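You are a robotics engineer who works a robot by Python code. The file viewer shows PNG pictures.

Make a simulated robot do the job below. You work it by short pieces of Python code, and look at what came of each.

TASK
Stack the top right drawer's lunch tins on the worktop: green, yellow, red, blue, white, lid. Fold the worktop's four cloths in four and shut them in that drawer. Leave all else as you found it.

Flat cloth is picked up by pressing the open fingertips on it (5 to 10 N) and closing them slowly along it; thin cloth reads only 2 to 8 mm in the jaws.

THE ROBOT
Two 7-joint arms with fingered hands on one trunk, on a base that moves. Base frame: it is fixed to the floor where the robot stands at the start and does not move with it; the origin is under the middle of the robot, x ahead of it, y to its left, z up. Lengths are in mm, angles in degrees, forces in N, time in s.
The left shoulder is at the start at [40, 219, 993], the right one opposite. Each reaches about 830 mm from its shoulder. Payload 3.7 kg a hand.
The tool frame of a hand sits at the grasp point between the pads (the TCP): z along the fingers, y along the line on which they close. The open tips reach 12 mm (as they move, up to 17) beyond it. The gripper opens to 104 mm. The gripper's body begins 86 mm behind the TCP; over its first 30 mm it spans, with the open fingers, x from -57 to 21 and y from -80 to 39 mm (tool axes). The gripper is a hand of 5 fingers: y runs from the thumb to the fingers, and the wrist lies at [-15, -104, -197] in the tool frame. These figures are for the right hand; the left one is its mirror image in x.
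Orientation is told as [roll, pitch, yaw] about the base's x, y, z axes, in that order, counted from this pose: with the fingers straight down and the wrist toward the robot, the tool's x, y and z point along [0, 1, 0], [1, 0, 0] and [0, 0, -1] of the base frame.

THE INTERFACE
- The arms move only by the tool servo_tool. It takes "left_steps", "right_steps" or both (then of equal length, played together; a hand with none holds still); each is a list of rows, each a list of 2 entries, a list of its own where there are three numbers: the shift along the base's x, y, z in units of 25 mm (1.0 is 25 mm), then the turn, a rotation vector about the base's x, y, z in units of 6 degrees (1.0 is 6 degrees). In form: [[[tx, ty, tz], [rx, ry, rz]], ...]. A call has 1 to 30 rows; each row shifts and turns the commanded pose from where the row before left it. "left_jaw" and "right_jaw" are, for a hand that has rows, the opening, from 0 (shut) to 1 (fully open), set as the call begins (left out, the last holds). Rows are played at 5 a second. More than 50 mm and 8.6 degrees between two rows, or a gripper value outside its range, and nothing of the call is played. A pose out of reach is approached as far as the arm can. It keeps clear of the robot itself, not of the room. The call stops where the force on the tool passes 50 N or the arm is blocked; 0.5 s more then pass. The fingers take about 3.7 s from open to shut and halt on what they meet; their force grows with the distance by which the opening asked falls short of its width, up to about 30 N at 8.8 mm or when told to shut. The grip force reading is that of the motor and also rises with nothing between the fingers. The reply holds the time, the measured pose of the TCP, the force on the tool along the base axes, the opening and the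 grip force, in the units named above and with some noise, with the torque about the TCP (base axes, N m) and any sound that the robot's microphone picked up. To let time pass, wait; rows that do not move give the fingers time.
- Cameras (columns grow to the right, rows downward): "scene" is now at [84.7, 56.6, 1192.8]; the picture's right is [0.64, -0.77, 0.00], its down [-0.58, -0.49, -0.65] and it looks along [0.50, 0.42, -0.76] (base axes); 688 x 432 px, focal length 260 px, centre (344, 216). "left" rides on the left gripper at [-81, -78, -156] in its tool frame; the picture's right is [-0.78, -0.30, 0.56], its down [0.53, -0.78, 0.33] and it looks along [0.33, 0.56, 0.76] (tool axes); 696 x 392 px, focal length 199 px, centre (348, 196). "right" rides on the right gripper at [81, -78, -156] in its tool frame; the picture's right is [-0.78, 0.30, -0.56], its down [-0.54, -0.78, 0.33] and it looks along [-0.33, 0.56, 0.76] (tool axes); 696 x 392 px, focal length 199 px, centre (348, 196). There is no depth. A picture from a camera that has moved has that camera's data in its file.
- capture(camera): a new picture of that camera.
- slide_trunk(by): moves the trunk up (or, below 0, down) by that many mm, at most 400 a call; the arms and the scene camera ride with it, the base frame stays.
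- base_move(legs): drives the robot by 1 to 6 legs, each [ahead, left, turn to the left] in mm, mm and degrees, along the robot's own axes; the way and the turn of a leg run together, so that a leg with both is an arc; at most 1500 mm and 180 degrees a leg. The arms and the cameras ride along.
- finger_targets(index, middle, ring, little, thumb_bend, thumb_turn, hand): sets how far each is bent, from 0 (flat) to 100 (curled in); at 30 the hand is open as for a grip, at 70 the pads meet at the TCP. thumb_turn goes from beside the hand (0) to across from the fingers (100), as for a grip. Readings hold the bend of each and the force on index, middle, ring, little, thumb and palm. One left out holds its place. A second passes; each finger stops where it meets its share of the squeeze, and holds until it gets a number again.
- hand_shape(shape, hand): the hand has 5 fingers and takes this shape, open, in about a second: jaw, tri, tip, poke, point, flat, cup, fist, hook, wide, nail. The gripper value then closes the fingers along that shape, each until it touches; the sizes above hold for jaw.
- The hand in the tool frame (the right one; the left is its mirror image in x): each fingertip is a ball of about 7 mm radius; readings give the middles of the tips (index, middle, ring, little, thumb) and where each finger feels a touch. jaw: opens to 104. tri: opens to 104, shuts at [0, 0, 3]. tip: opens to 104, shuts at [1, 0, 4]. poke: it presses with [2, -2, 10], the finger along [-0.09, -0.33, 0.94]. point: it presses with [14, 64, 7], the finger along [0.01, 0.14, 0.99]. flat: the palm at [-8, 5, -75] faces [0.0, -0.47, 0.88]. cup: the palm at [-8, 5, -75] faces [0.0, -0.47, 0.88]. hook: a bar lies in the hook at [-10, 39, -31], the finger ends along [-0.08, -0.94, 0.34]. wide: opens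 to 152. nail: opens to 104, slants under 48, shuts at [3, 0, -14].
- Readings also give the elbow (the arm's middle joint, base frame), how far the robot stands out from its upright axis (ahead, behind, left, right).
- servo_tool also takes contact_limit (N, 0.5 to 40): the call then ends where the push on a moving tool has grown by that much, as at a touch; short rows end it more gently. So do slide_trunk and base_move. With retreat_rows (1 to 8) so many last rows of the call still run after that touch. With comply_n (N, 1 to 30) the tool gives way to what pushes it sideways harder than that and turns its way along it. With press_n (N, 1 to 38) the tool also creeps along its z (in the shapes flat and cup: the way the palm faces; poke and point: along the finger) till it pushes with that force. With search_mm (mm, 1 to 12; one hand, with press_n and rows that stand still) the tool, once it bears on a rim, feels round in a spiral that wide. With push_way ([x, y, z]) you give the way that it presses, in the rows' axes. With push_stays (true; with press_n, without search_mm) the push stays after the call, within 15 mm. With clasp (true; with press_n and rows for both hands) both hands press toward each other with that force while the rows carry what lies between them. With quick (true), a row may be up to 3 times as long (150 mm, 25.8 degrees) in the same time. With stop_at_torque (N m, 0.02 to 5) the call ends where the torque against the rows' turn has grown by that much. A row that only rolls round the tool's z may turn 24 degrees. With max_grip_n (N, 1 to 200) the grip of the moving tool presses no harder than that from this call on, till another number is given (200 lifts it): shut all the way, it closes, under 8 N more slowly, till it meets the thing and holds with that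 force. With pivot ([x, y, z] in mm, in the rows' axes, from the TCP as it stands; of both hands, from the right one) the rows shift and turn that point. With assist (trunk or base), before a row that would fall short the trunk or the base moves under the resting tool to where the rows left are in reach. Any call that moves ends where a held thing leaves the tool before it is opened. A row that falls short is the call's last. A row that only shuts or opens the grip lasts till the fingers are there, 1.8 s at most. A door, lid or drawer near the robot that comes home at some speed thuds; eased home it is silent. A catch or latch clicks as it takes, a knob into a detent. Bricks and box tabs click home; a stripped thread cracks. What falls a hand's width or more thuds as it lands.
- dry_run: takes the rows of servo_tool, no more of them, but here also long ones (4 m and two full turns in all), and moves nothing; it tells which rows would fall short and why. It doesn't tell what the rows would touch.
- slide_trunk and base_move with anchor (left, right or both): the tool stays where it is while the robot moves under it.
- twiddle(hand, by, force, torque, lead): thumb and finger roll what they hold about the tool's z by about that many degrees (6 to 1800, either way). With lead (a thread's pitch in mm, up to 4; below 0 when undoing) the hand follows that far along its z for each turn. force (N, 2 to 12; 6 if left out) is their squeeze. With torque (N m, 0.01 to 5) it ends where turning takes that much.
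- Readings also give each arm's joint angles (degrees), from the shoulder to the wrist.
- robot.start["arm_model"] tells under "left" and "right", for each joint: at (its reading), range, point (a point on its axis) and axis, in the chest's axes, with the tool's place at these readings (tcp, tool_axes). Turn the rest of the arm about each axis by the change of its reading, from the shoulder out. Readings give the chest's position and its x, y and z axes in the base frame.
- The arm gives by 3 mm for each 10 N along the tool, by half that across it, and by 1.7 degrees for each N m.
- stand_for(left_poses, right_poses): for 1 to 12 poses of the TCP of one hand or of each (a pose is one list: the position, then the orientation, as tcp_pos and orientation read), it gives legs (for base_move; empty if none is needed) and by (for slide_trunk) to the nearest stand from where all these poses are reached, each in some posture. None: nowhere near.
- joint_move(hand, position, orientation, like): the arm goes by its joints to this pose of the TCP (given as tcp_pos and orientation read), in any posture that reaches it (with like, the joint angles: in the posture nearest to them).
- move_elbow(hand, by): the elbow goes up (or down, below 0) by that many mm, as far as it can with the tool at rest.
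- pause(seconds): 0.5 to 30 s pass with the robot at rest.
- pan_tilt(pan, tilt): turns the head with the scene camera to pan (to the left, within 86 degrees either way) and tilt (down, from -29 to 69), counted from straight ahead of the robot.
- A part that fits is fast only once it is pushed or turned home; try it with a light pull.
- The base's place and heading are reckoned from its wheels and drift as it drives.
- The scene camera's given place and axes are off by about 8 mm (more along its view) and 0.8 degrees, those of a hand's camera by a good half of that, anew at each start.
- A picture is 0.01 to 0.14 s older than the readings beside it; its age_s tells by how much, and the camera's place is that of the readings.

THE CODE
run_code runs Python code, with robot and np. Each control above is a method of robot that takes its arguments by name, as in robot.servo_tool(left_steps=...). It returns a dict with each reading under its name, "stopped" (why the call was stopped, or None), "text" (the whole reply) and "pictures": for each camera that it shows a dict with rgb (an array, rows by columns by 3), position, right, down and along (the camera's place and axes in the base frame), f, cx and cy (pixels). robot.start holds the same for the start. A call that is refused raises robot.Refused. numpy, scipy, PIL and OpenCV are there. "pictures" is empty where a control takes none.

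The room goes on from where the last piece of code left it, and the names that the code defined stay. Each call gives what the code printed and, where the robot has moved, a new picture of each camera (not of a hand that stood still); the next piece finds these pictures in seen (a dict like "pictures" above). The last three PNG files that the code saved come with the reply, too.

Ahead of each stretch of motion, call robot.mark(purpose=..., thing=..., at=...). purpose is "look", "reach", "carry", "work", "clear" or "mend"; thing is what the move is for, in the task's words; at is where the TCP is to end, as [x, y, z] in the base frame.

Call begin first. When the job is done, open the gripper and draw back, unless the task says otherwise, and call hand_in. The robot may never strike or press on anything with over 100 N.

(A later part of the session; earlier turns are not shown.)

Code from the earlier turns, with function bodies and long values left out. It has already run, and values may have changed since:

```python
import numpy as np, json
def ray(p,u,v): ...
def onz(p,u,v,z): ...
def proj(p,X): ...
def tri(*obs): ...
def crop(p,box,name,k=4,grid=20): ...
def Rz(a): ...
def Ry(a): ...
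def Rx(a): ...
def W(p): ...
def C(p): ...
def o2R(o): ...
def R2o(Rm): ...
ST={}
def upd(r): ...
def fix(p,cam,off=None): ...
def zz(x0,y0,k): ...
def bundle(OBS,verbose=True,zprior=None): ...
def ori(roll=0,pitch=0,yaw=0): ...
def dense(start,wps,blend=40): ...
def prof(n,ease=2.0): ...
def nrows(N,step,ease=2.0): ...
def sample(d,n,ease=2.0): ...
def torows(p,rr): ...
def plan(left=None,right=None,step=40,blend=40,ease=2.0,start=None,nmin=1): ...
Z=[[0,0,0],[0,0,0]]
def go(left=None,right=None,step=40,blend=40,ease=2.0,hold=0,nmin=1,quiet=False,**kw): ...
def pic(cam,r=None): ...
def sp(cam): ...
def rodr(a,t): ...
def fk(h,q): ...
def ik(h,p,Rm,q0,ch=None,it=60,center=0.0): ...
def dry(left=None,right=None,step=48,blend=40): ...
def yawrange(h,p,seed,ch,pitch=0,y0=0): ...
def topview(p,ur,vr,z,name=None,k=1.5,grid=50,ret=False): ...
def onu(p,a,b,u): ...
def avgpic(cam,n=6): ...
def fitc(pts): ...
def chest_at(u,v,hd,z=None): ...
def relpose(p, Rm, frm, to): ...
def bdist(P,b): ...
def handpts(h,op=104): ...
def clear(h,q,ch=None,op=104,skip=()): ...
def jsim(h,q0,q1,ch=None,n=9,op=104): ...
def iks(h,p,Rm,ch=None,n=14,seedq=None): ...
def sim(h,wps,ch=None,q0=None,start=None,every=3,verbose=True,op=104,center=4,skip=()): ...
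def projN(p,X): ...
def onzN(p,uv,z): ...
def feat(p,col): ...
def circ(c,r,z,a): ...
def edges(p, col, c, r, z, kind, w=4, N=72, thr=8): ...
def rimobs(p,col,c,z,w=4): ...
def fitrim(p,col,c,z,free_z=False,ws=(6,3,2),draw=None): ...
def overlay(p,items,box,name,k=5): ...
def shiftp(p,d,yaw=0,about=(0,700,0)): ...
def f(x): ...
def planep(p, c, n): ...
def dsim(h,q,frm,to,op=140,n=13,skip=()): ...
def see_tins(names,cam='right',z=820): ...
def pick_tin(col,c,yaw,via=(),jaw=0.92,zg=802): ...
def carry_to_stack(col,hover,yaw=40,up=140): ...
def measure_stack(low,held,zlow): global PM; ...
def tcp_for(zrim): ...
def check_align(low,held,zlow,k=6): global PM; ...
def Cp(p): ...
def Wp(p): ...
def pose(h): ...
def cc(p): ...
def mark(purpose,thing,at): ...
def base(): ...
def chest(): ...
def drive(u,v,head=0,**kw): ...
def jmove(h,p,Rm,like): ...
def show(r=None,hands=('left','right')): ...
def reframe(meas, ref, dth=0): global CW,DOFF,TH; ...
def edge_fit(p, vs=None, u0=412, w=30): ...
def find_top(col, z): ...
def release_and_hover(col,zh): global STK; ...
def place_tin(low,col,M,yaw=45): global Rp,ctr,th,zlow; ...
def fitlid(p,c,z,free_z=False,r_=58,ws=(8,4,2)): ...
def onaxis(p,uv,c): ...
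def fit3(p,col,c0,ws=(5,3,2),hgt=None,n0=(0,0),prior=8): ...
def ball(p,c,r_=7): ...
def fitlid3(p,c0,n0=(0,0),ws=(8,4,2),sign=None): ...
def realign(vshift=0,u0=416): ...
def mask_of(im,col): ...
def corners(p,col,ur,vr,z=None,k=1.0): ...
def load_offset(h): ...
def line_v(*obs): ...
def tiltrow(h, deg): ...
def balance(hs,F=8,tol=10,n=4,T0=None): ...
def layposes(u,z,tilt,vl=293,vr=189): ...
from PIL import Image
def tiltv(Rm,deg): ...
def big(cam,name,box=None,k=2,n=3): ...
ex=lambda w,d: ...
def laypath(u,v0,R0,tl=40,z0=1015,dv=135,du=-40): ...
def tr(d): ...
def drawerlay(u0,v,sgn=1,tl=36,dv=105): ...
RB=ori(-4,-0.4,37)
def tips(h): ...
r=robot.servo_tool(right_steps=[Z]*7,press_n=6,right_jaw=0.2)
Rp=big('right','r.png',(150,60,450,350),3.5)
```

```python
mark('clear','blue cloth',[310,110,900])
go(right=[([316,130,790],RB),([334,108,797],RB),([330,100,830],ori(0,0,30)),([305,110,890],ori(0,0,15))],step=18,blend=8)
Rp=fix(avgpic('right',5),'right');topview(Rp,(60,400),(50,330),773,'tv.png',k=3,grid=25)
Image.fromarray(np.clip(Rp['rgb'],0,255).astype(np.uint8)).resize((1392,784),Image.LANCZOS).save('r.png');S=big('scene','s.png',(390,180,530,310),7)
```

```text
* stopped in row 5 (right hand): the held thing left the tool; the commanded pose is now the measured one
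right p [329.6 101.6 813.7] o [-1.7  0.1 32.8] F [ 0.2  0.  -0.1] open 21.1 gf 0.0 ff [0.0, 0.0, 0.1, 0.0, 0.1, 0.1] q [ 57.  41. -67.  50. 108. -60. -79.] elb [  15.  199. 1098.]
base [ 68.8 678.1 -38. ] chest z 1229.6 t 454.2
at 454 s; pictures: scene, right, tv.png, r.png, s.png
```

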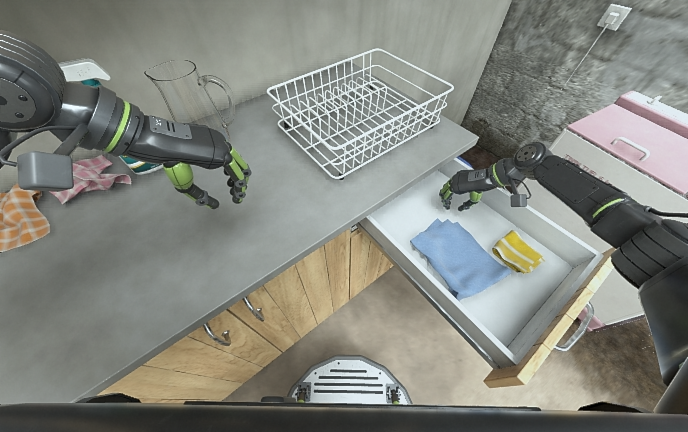

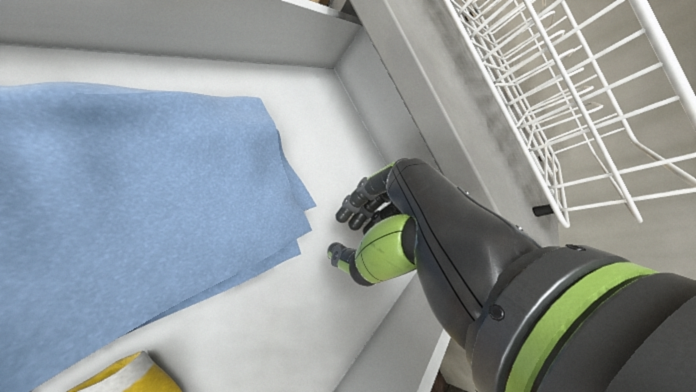

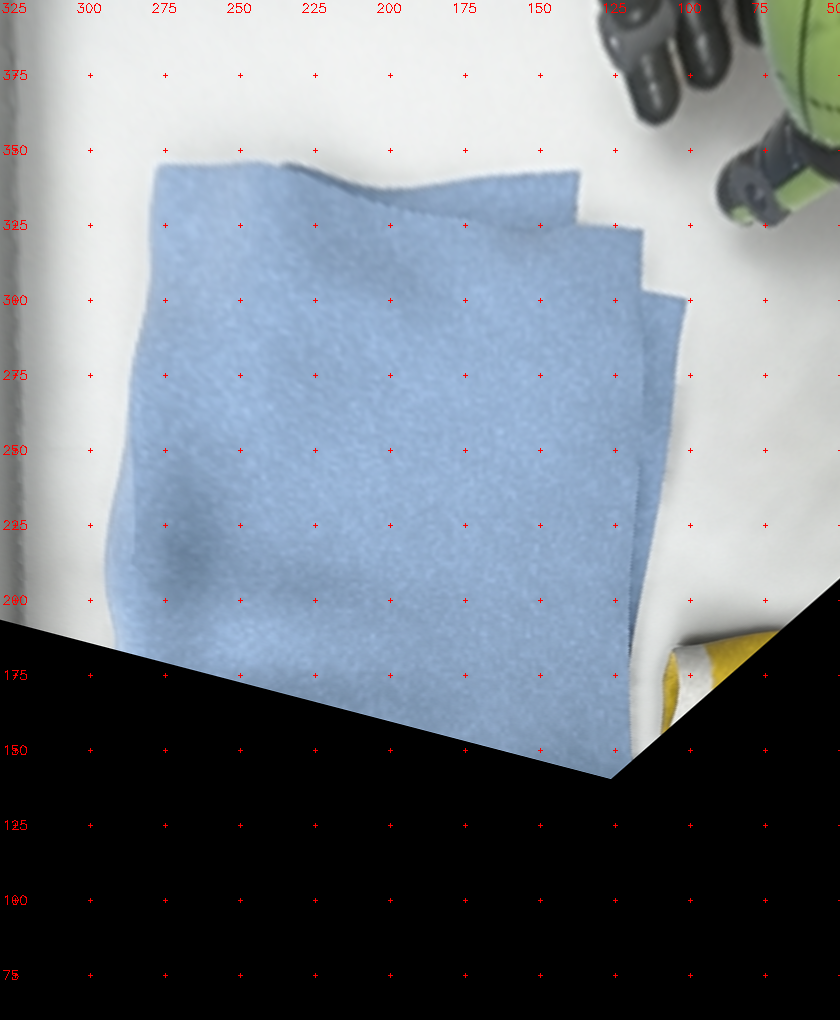

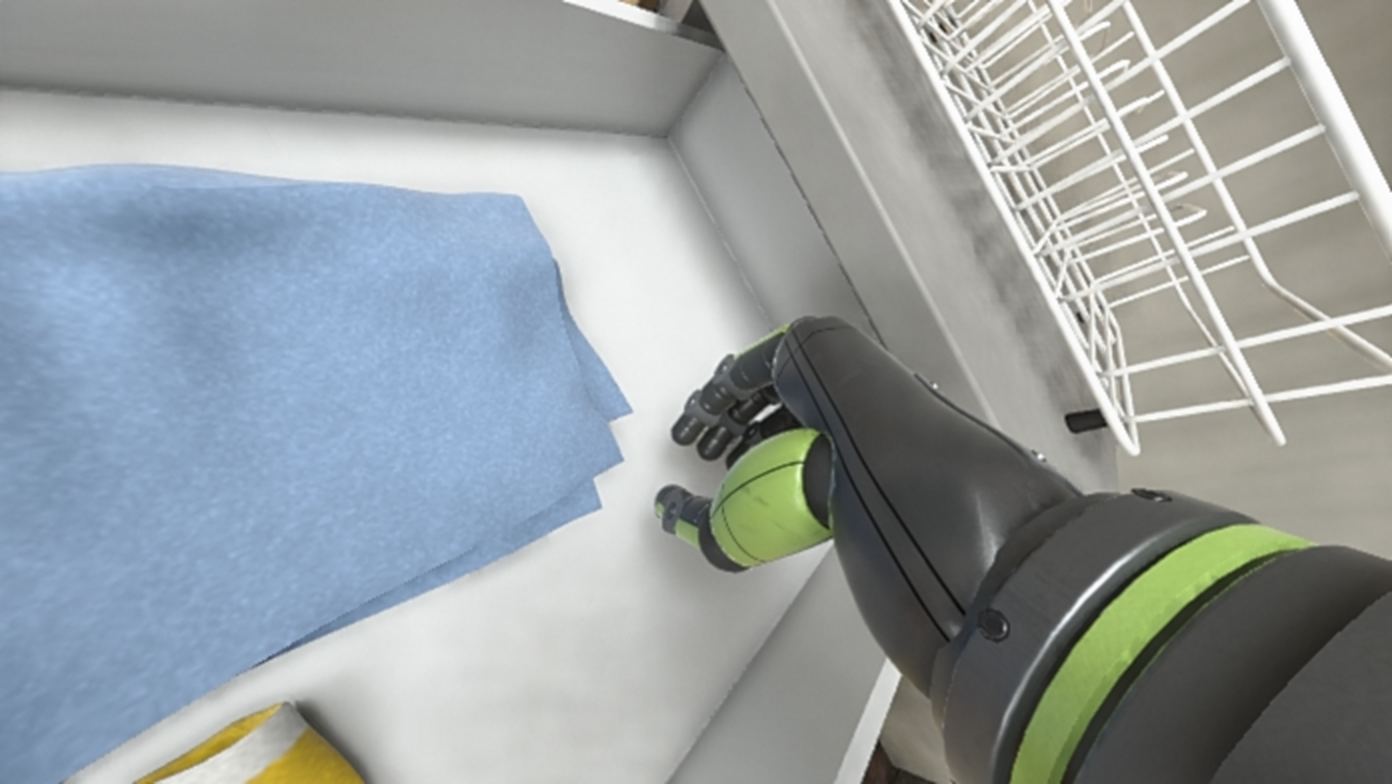

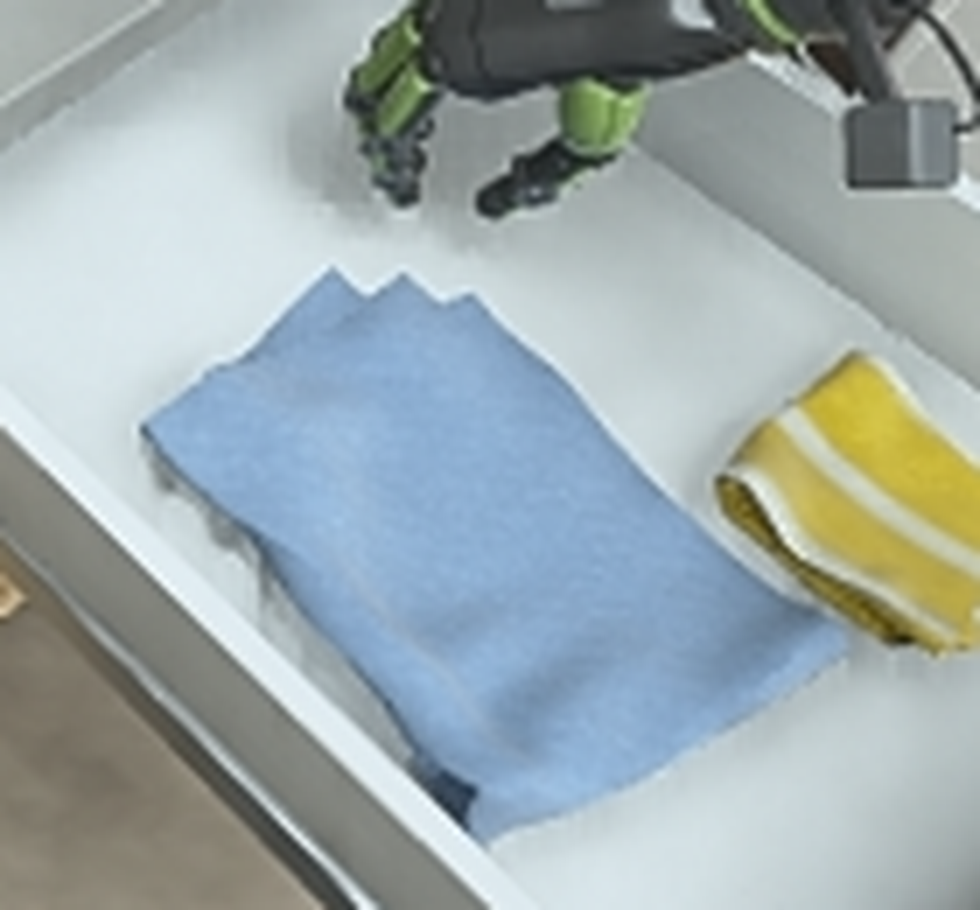

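```python
RB=ori(0,-1.5,-10)
w=[([260,140,860],ori(0,0,15)),([150,203,845],ori(0,-1,-8)),([143,205,815],RB)]
print(dry(right=w)['text'][:60],sim('right',w,verbose=False,op=50,skip=('dfloor',)))
mark('mend','blue cloth',[143,205,783])
go(right=w,step=32,right_jaw=0.46,hold=1)
print(tips('right'))
Rp=fix(avgpic('right',5),'right');topview(Rp,(40,380),(70,340),776,'tv.png',k=3,grid=25)
Image.fromarray(np.clip(Rp['rgb'],0,255).astype(np.uint8)).resize((1392,784),Image.LANCZOS).save('r.png');S=big('scene','s.png',(390,180,550,330),6)
```

```text
6 rows: every row is in reach
every row is in reach
right fingertips at the last pose, as  (0, (52, 'dfront', 'hand', 9), array([ 27.4,  83.7, -71.1, 116.4,  36. , -18.8,  34. ]))
right p [143.7 205.2 814.6] o [ 0.  -1.4 -9.9] F [ 0.1 -0.   0. ] open 47.4 gf 0.0 ff [0.0, 0.0, 0.0, 0.0, 0.0, 0.1] q [ 29.  84. -72. 116.  38. -19.  33.] elb [-203.  217. 1185.]
base [ 68.8 678.1 -38. ] chest z 1229.6 t 456.7
[[175.3 205.4 811.1]
 [172.6 189.5 811.8]
 [170.5 172.3 814.3]
 [168.6 157.1 827.6]
 [111.5 211.2 811. ]]
at 457 s; pictures: scene, right, tv.png, r.png, s.png
```

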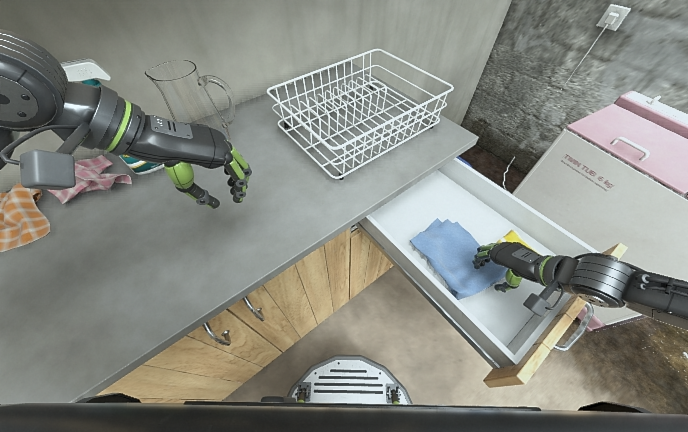

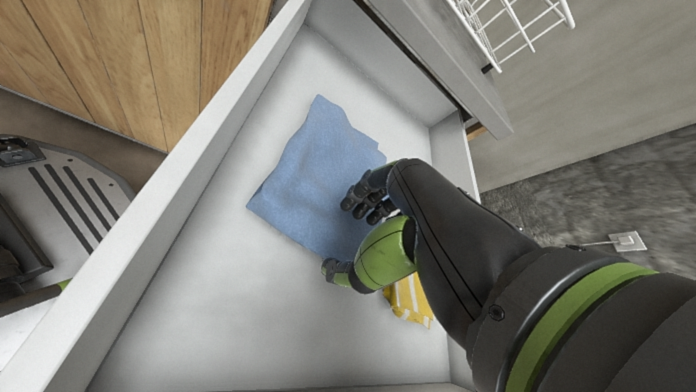

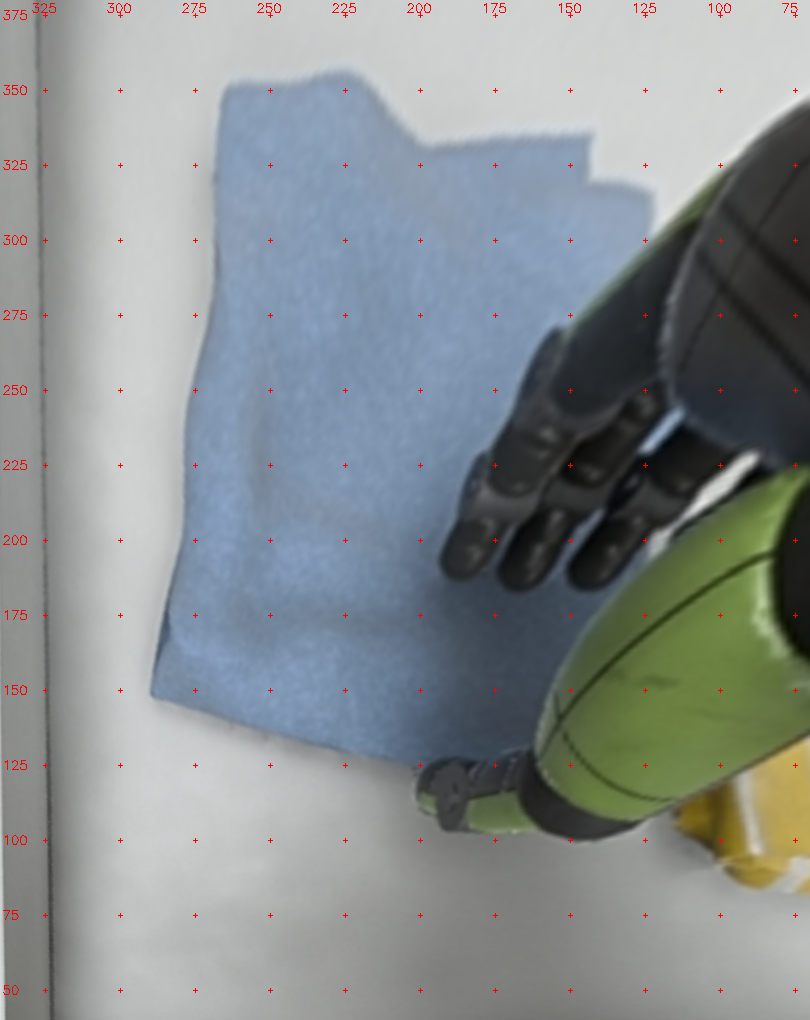

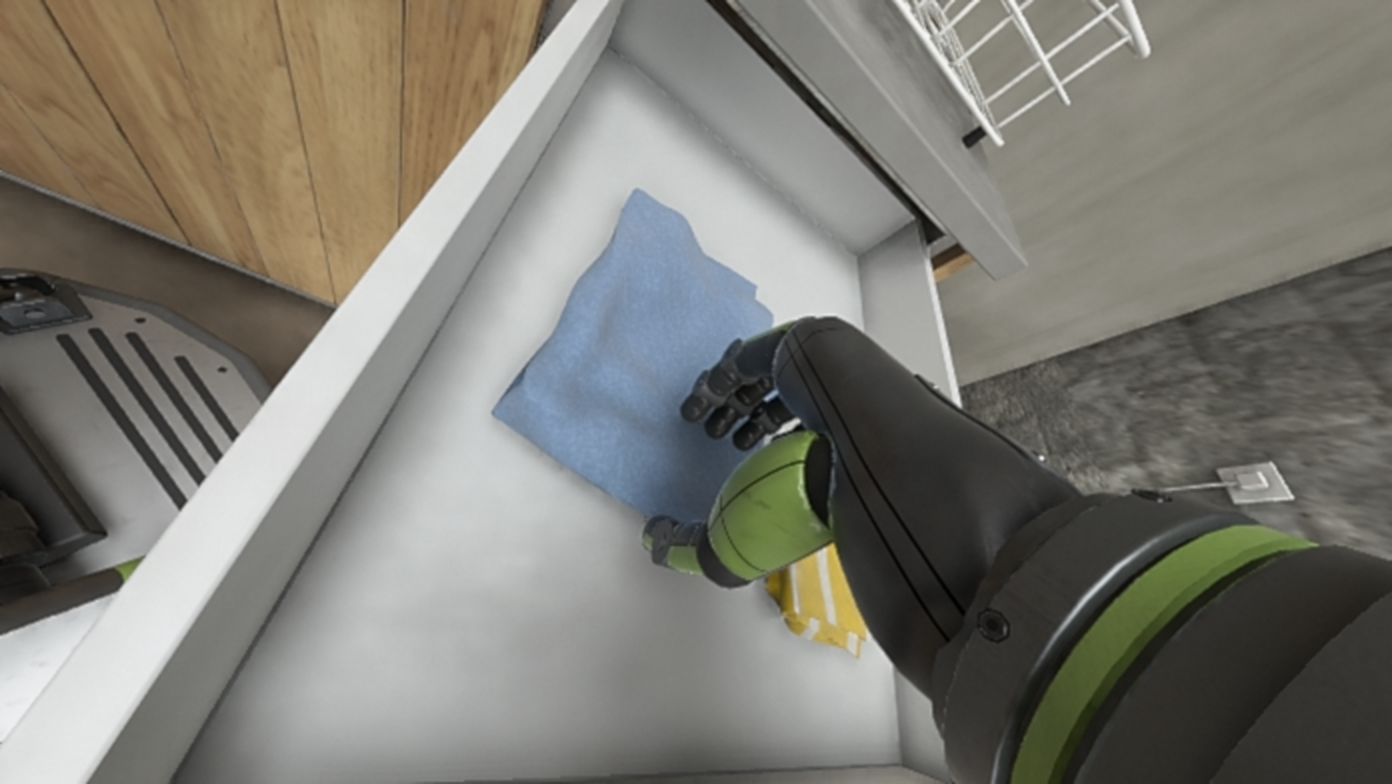

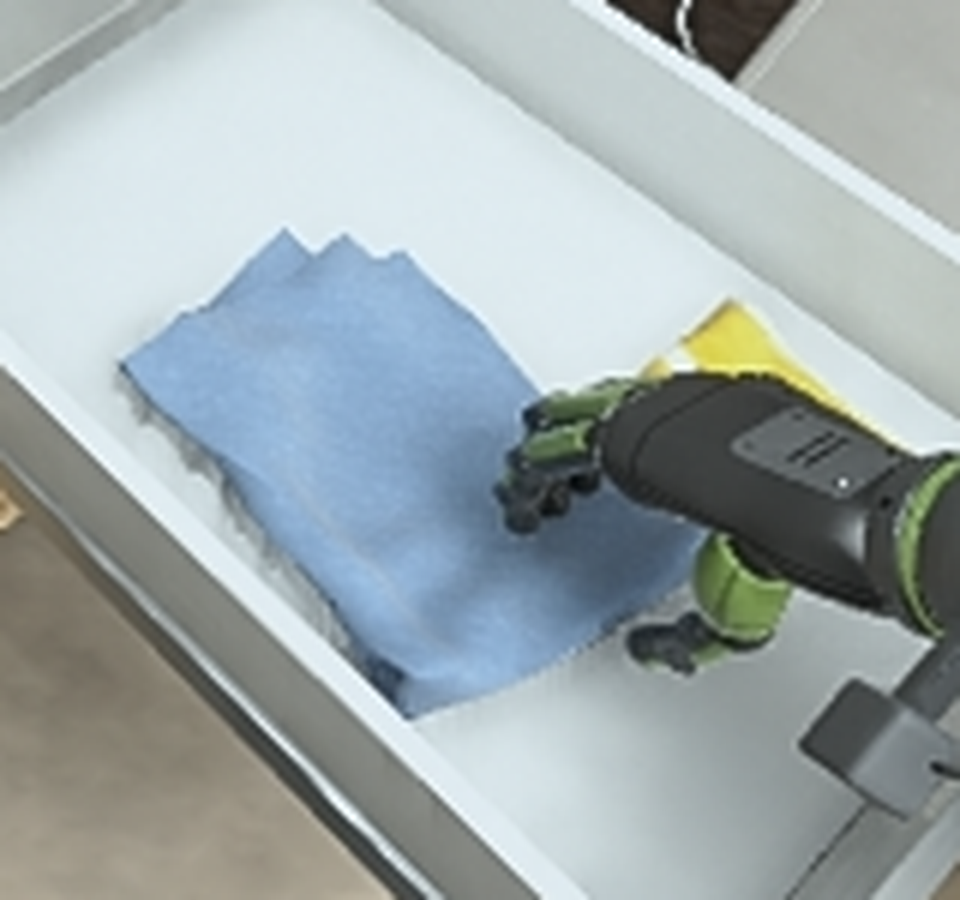

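```python
go(right=[([146,207,792],RB)],step=14,quiet=True)
r=robot.servo_tool(right_steps=[Z]*6,press_n=7);show(r,['right']);print(load_offset('right'))
if abs(load_offset('right')[0])>20: balance(['right'],F=7,tol=20,n=2)
print(tips('right'),load_offset('right'))
if abs(load_offset('right')[0])<=26:
    r=robot.servo_tool(right_steps=[Z]*11,press_n=7,right_jaw=0);show(r,['right']);print(ST['right_fingertips'])
Rp=big('right','r.png',(200,80,450,330),4);S=big('scene','s.png',(390,180,550,330),6)
```

```text
right p [147.4 206.9 781.4] o [ -0.2  -1.9 -10.3] F [-0.3 -0.3  6.4] open 47.3 gf 0.0 ff [0.0, 0.1, 0.0, 0.0, 2.2, 0.0] q [ 24.  79. -71. 111.  29. -17.  38.] elb [-193.  218. 1159.]
base [ 68.8 678.1 -38. ] chest z 1229.6 t 459.5
(np.float64(-0.7), np.float64(-11.0))
[[177.9 207.1 778. ]
 [175.  189.9 779.3]
 [174.  173.7 781.5]
 [171.9 158.6 794.9]
 [115.3 213.1 777.5]] (np.float64(-0.7), np.float64(-11.0))
right p [147.4 205.8 782.4] o [ -0.2  -1.9 -10.4] F [ 1.1 -1.5  5.9] open 6.4 gf 29.8 ff [0.0, 0.0, 0.1, 0.0, 0.0, 0.1] q [ 24.  79. -71. 111.  29. -17.  39.] elb [-195.  219. 1160.]
base [ 68.8 678.1 -38. ] chest z 1229.5 t 463.5
[[11.5, 12.0, 3.7], [-10.8, 11.0, 2.2], [-27.7, 7.6, 0.0], [-41.8, 9.2, -11.4], [4.6, -3.1, 1.2]]
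at 463 s; pictures: scene, right, r.png, s.png
```

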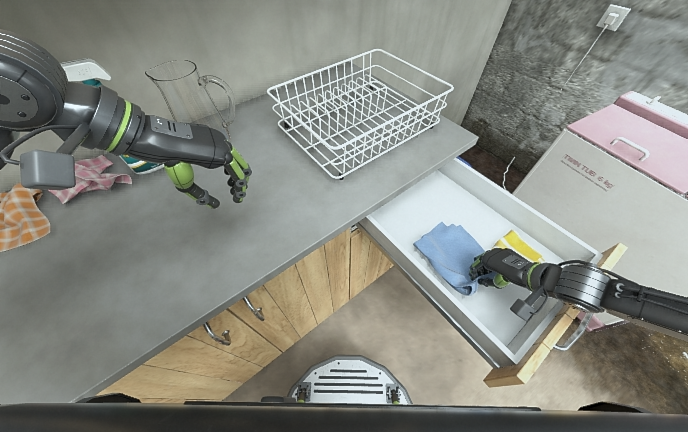

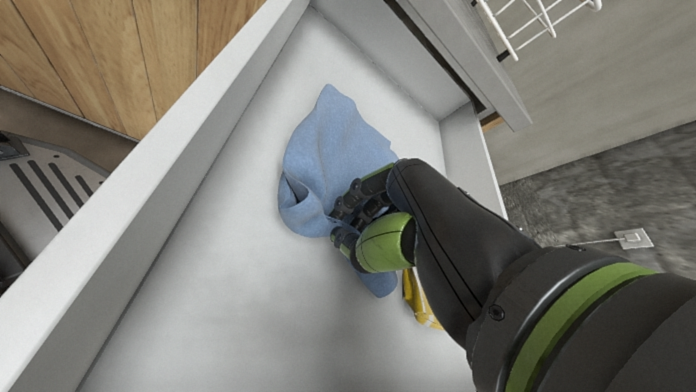

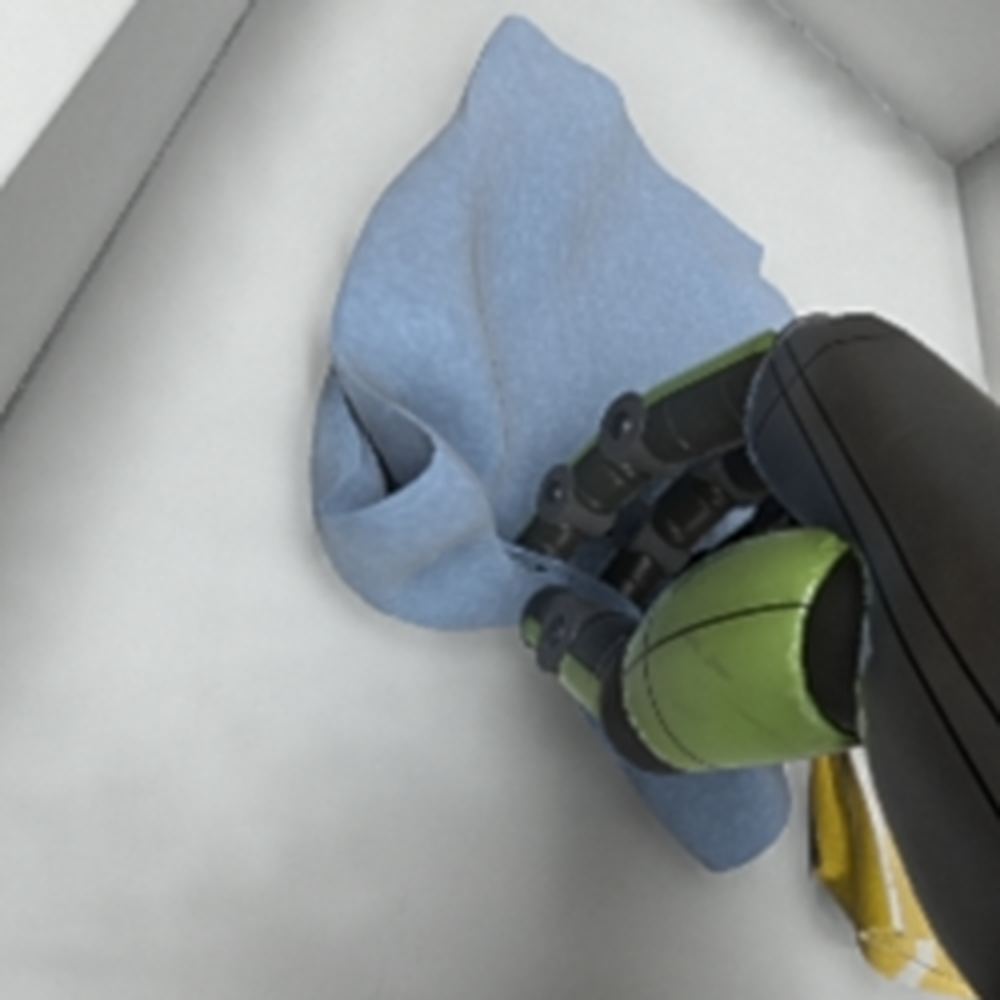

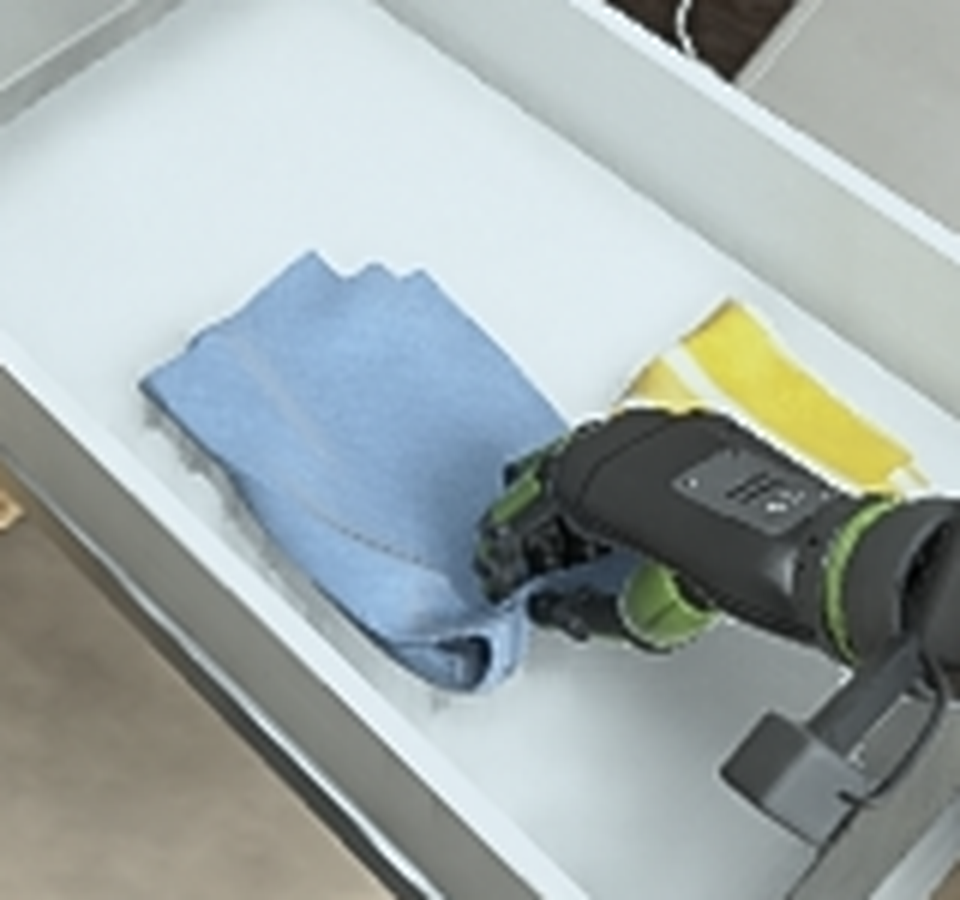

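```python
w=[([165,218,870],ori(0,6,-6)),([170,225,970],ori(0,10,-2)),([130,225,1020],ori(0,12,0))]
print(dry(right=w)['text'][:60],sim('right',w,verbose=False,op=8,skip=('dfloor',)))
go(right=w,step=18,hold=2)
Rp=big('right','r.png',(150,80,480,392),3);S=big('scene','s.png',(440,120,660,330),5);Lp=big('left','l.png',(330,0,520,150),6)
```

```text
6 rows: every row is in reach
every row is in reach
right fingertips at the last pose, as  (0, (90, 'dfront', 'hand', 2), array([ 58.3,  92.5, -57.9, 130.8,  90.9, -64.3,   0.7]))
right p [ 129.7  226.4 1016.6] o [ 0.3 12.1  0. ] F [ 0.5 -0.3 -0.7] open 5.5 gf 29.7 ff [0.0, 0.1, 0.0, 0.0, 0.0, 0.0] q [ 55.  93. -56. 131.  91. -64.   0.] elb [-225.  229. 1238.]
base [ 68.8 678.1 -38. ] chest z 1229.6 t 467.1
at 470 s; pictures: scene, right, r.png, s.png, l.png
```

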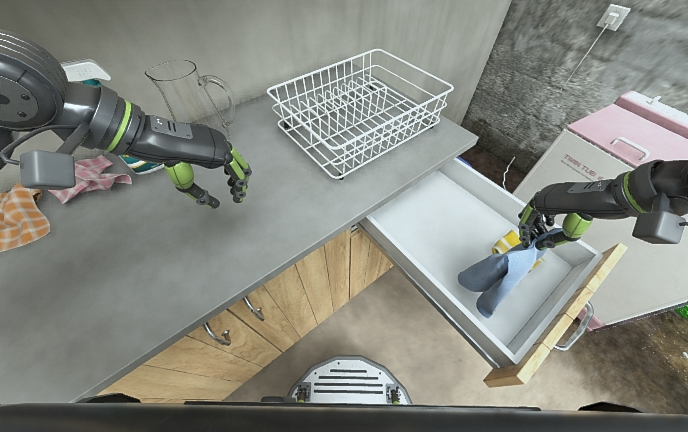

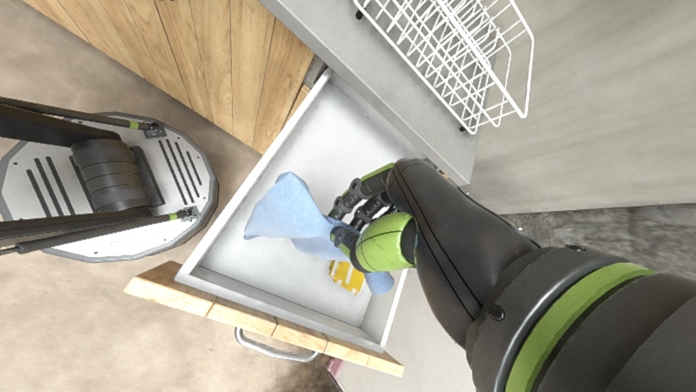

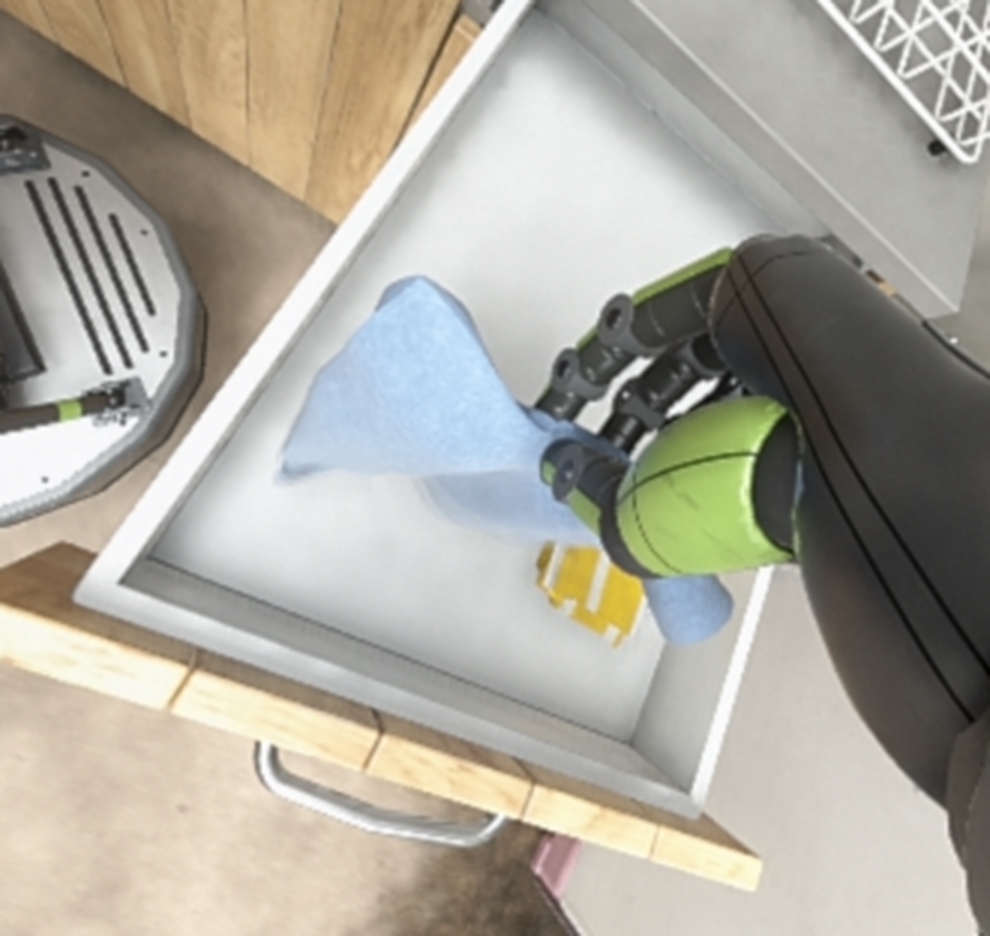

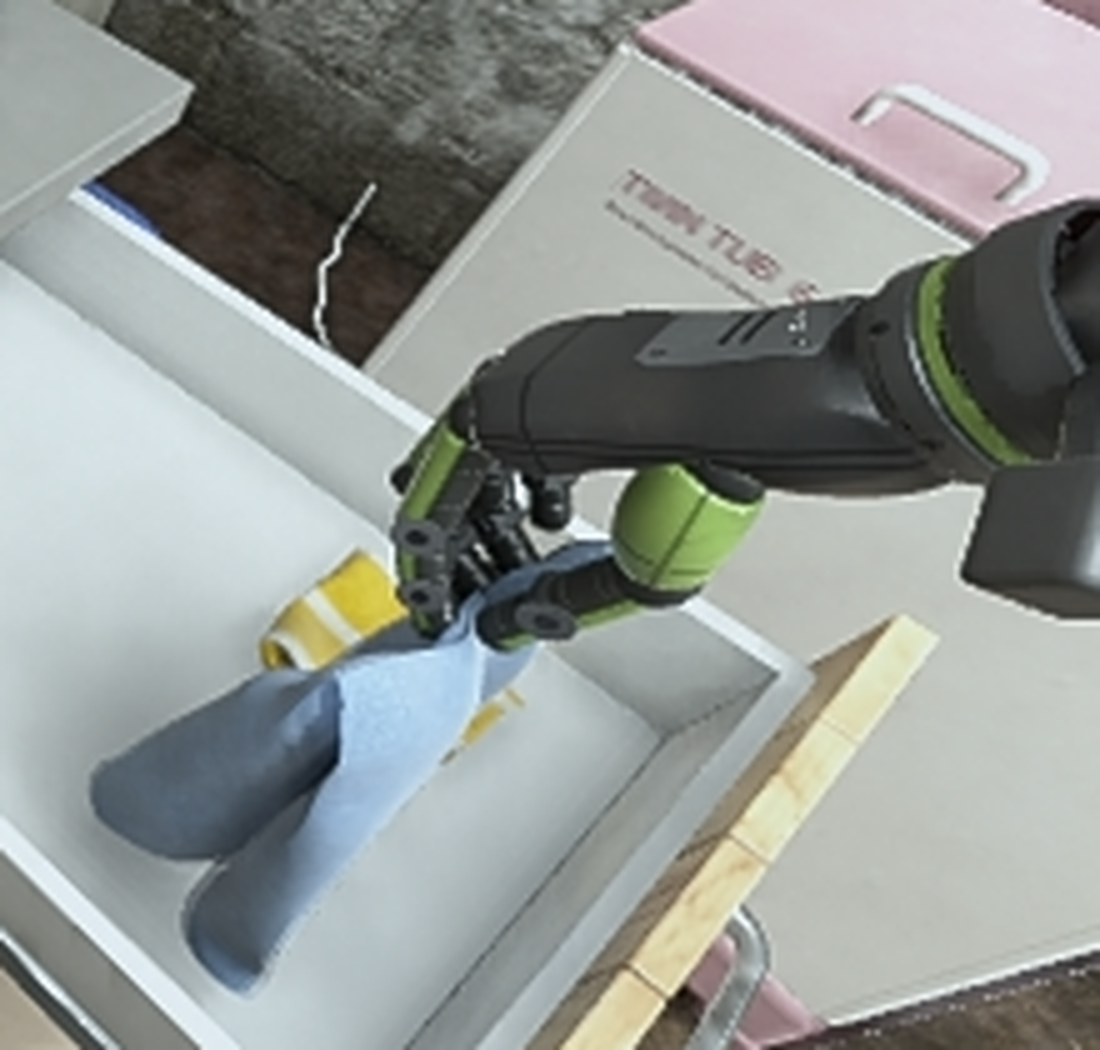

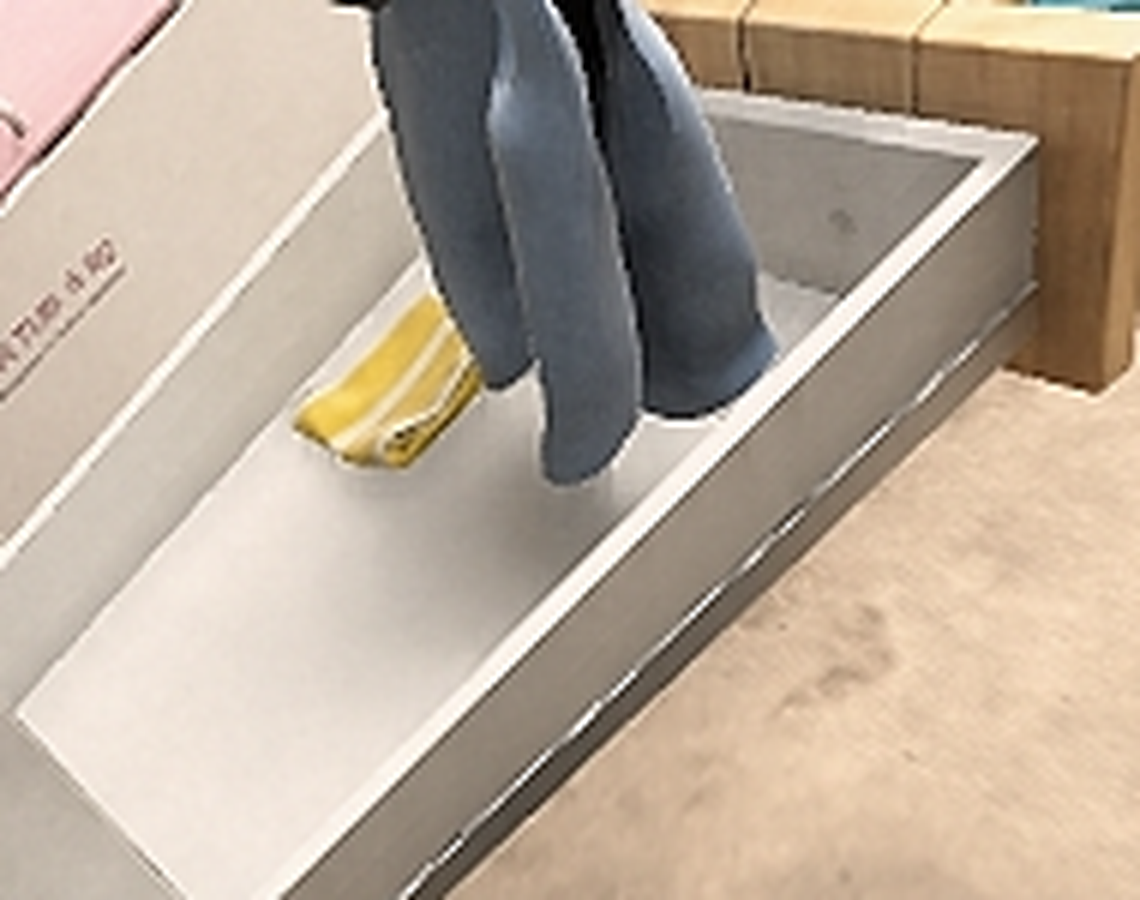

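```python
print(tri((S,458.4,278),(Lp,423,78)),tri((S,488,318),(Lp,456,62)),tri((S,508,255),(Rp,288,172)))
Rt=Ry(38)@Rx(22)@ori(0,0,0)
w=[([95,226,1012],Rt)]
print(dry(right=w)['text'][:60],sim('right',w,verbose=False,op=8,skip=('dfloor',)))
go(right=w,step=18,hold=2)
Rp=big('right','r.png',(150,80,480,392),3);S=big('scene','s.png',(440,120,660,330),5);Lp=big('left','l.png',(330,0,520,150),6)
```

```text
(array([181.7, 283.1, 853.5]), array([4.3, 4.3])) (array([ 83.6, 276.9, 804.5]), array([4.2, 4.2])) (array([ 146.3,  297.8, 1028.4]), array([1.2, 1.2]))
4 rows: every row is in reach
every row is in reach
right fingertips at the last pose, as  (0, (133, 'dfront', 'tip', 7), array([ 58.4,  78.3, -56.8, 111.4, 102.4, -94.9,   7.9]))
right p [  94.2  226.4 1011.9] o [22.  38.1  0.5] F [ 0.7  0.  -1. ] open 5.2 gf 30.0 ff [0.0, 0.1, 0.1, 0.0, 0.0, 0.0] q [ 60.  79. -59. 111. 103. -95.   7.] elb [-166.  196. 1199.]
base [ 68.8 678.1 -38. ] chest z 1229.6 t 472.4
at 474 s; pictures: scene, right, r.png, s.png, l.png
```

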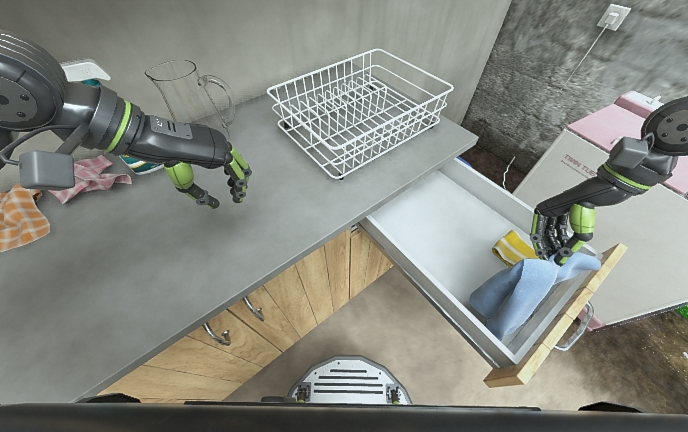

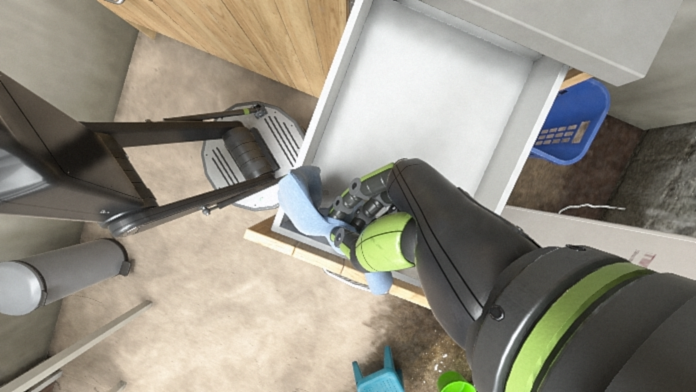

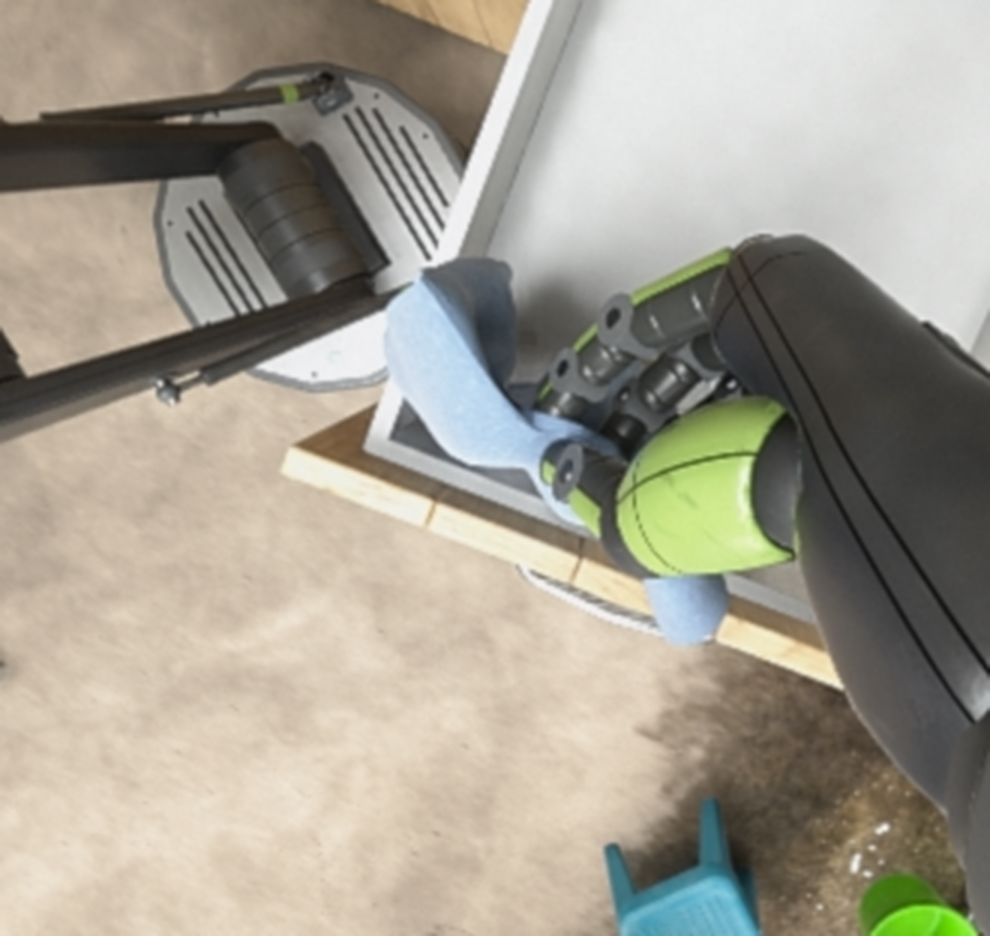

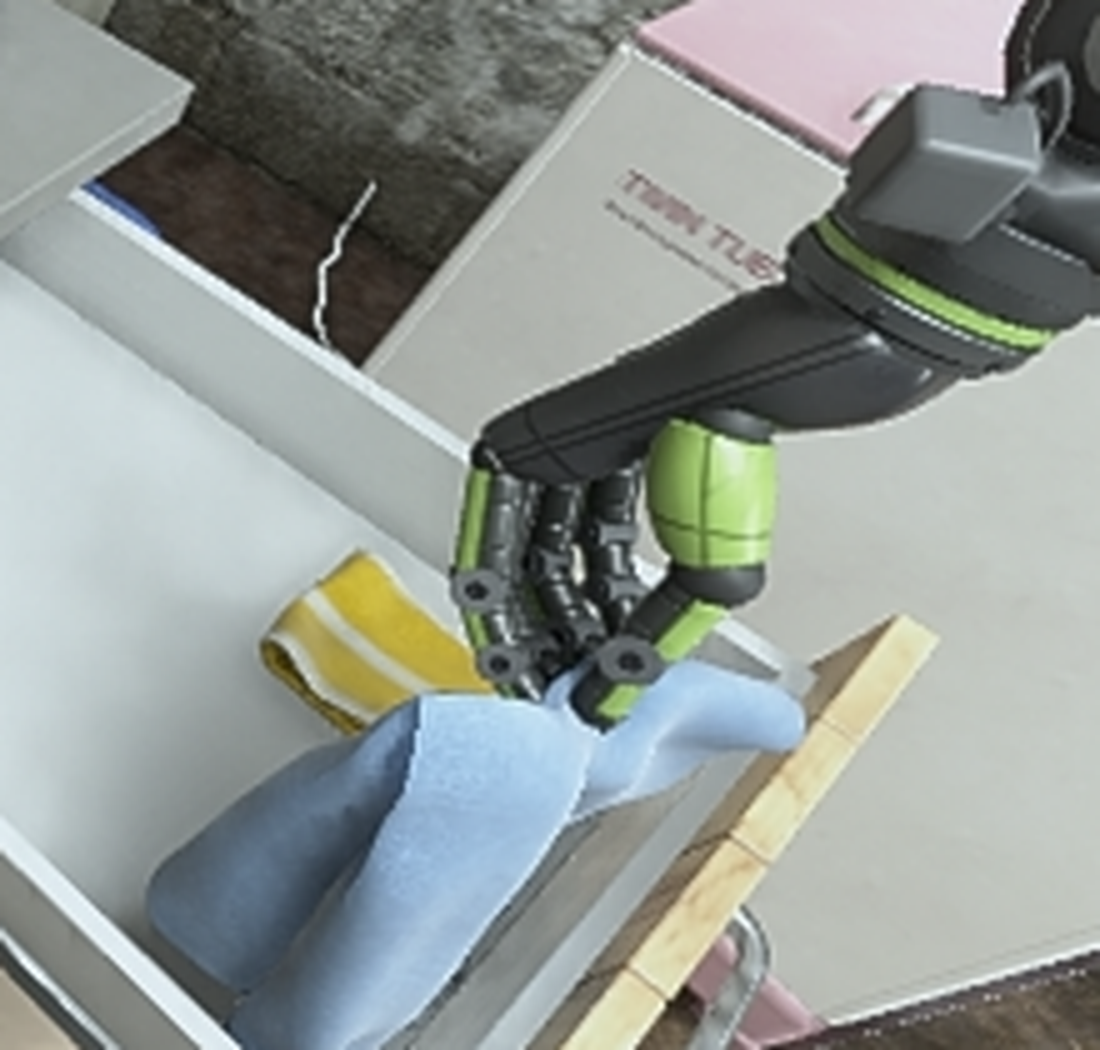

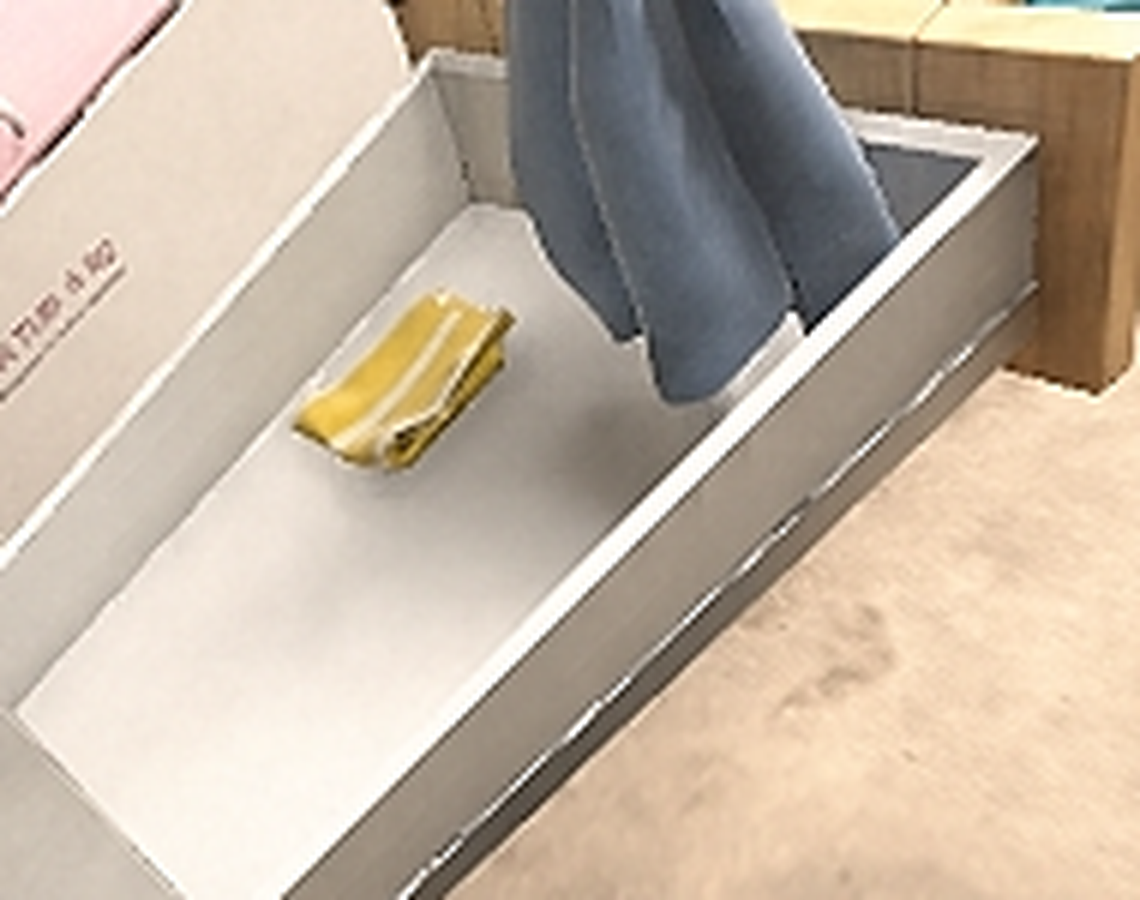

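```python
w=[([45,212,995],Ry(38)@Rx(16)@ori()),([55,213,975],Ry(38)@Rx(14)@ori()),([225,218,815],Ry(37)@Rx(3)@ori()),([275,219,791],ori(0,35,0))]
print(dry(right=ex(w,[42,0,8]))['text'][:60],sim('right',ex(w,[42,0,8]),verbose=False,op=20,skip=('dfloor',)))
```

```text
9 rows: every row is in reach
every row is in reach
right fingertips at the last pose, as  (0, (8, 'counter', 'hand', 14), array([ 58.3,  32.5, -76.4,  73.1,  65.5, -76.3,   1.9]))
at 474 s; pictures: scene
```

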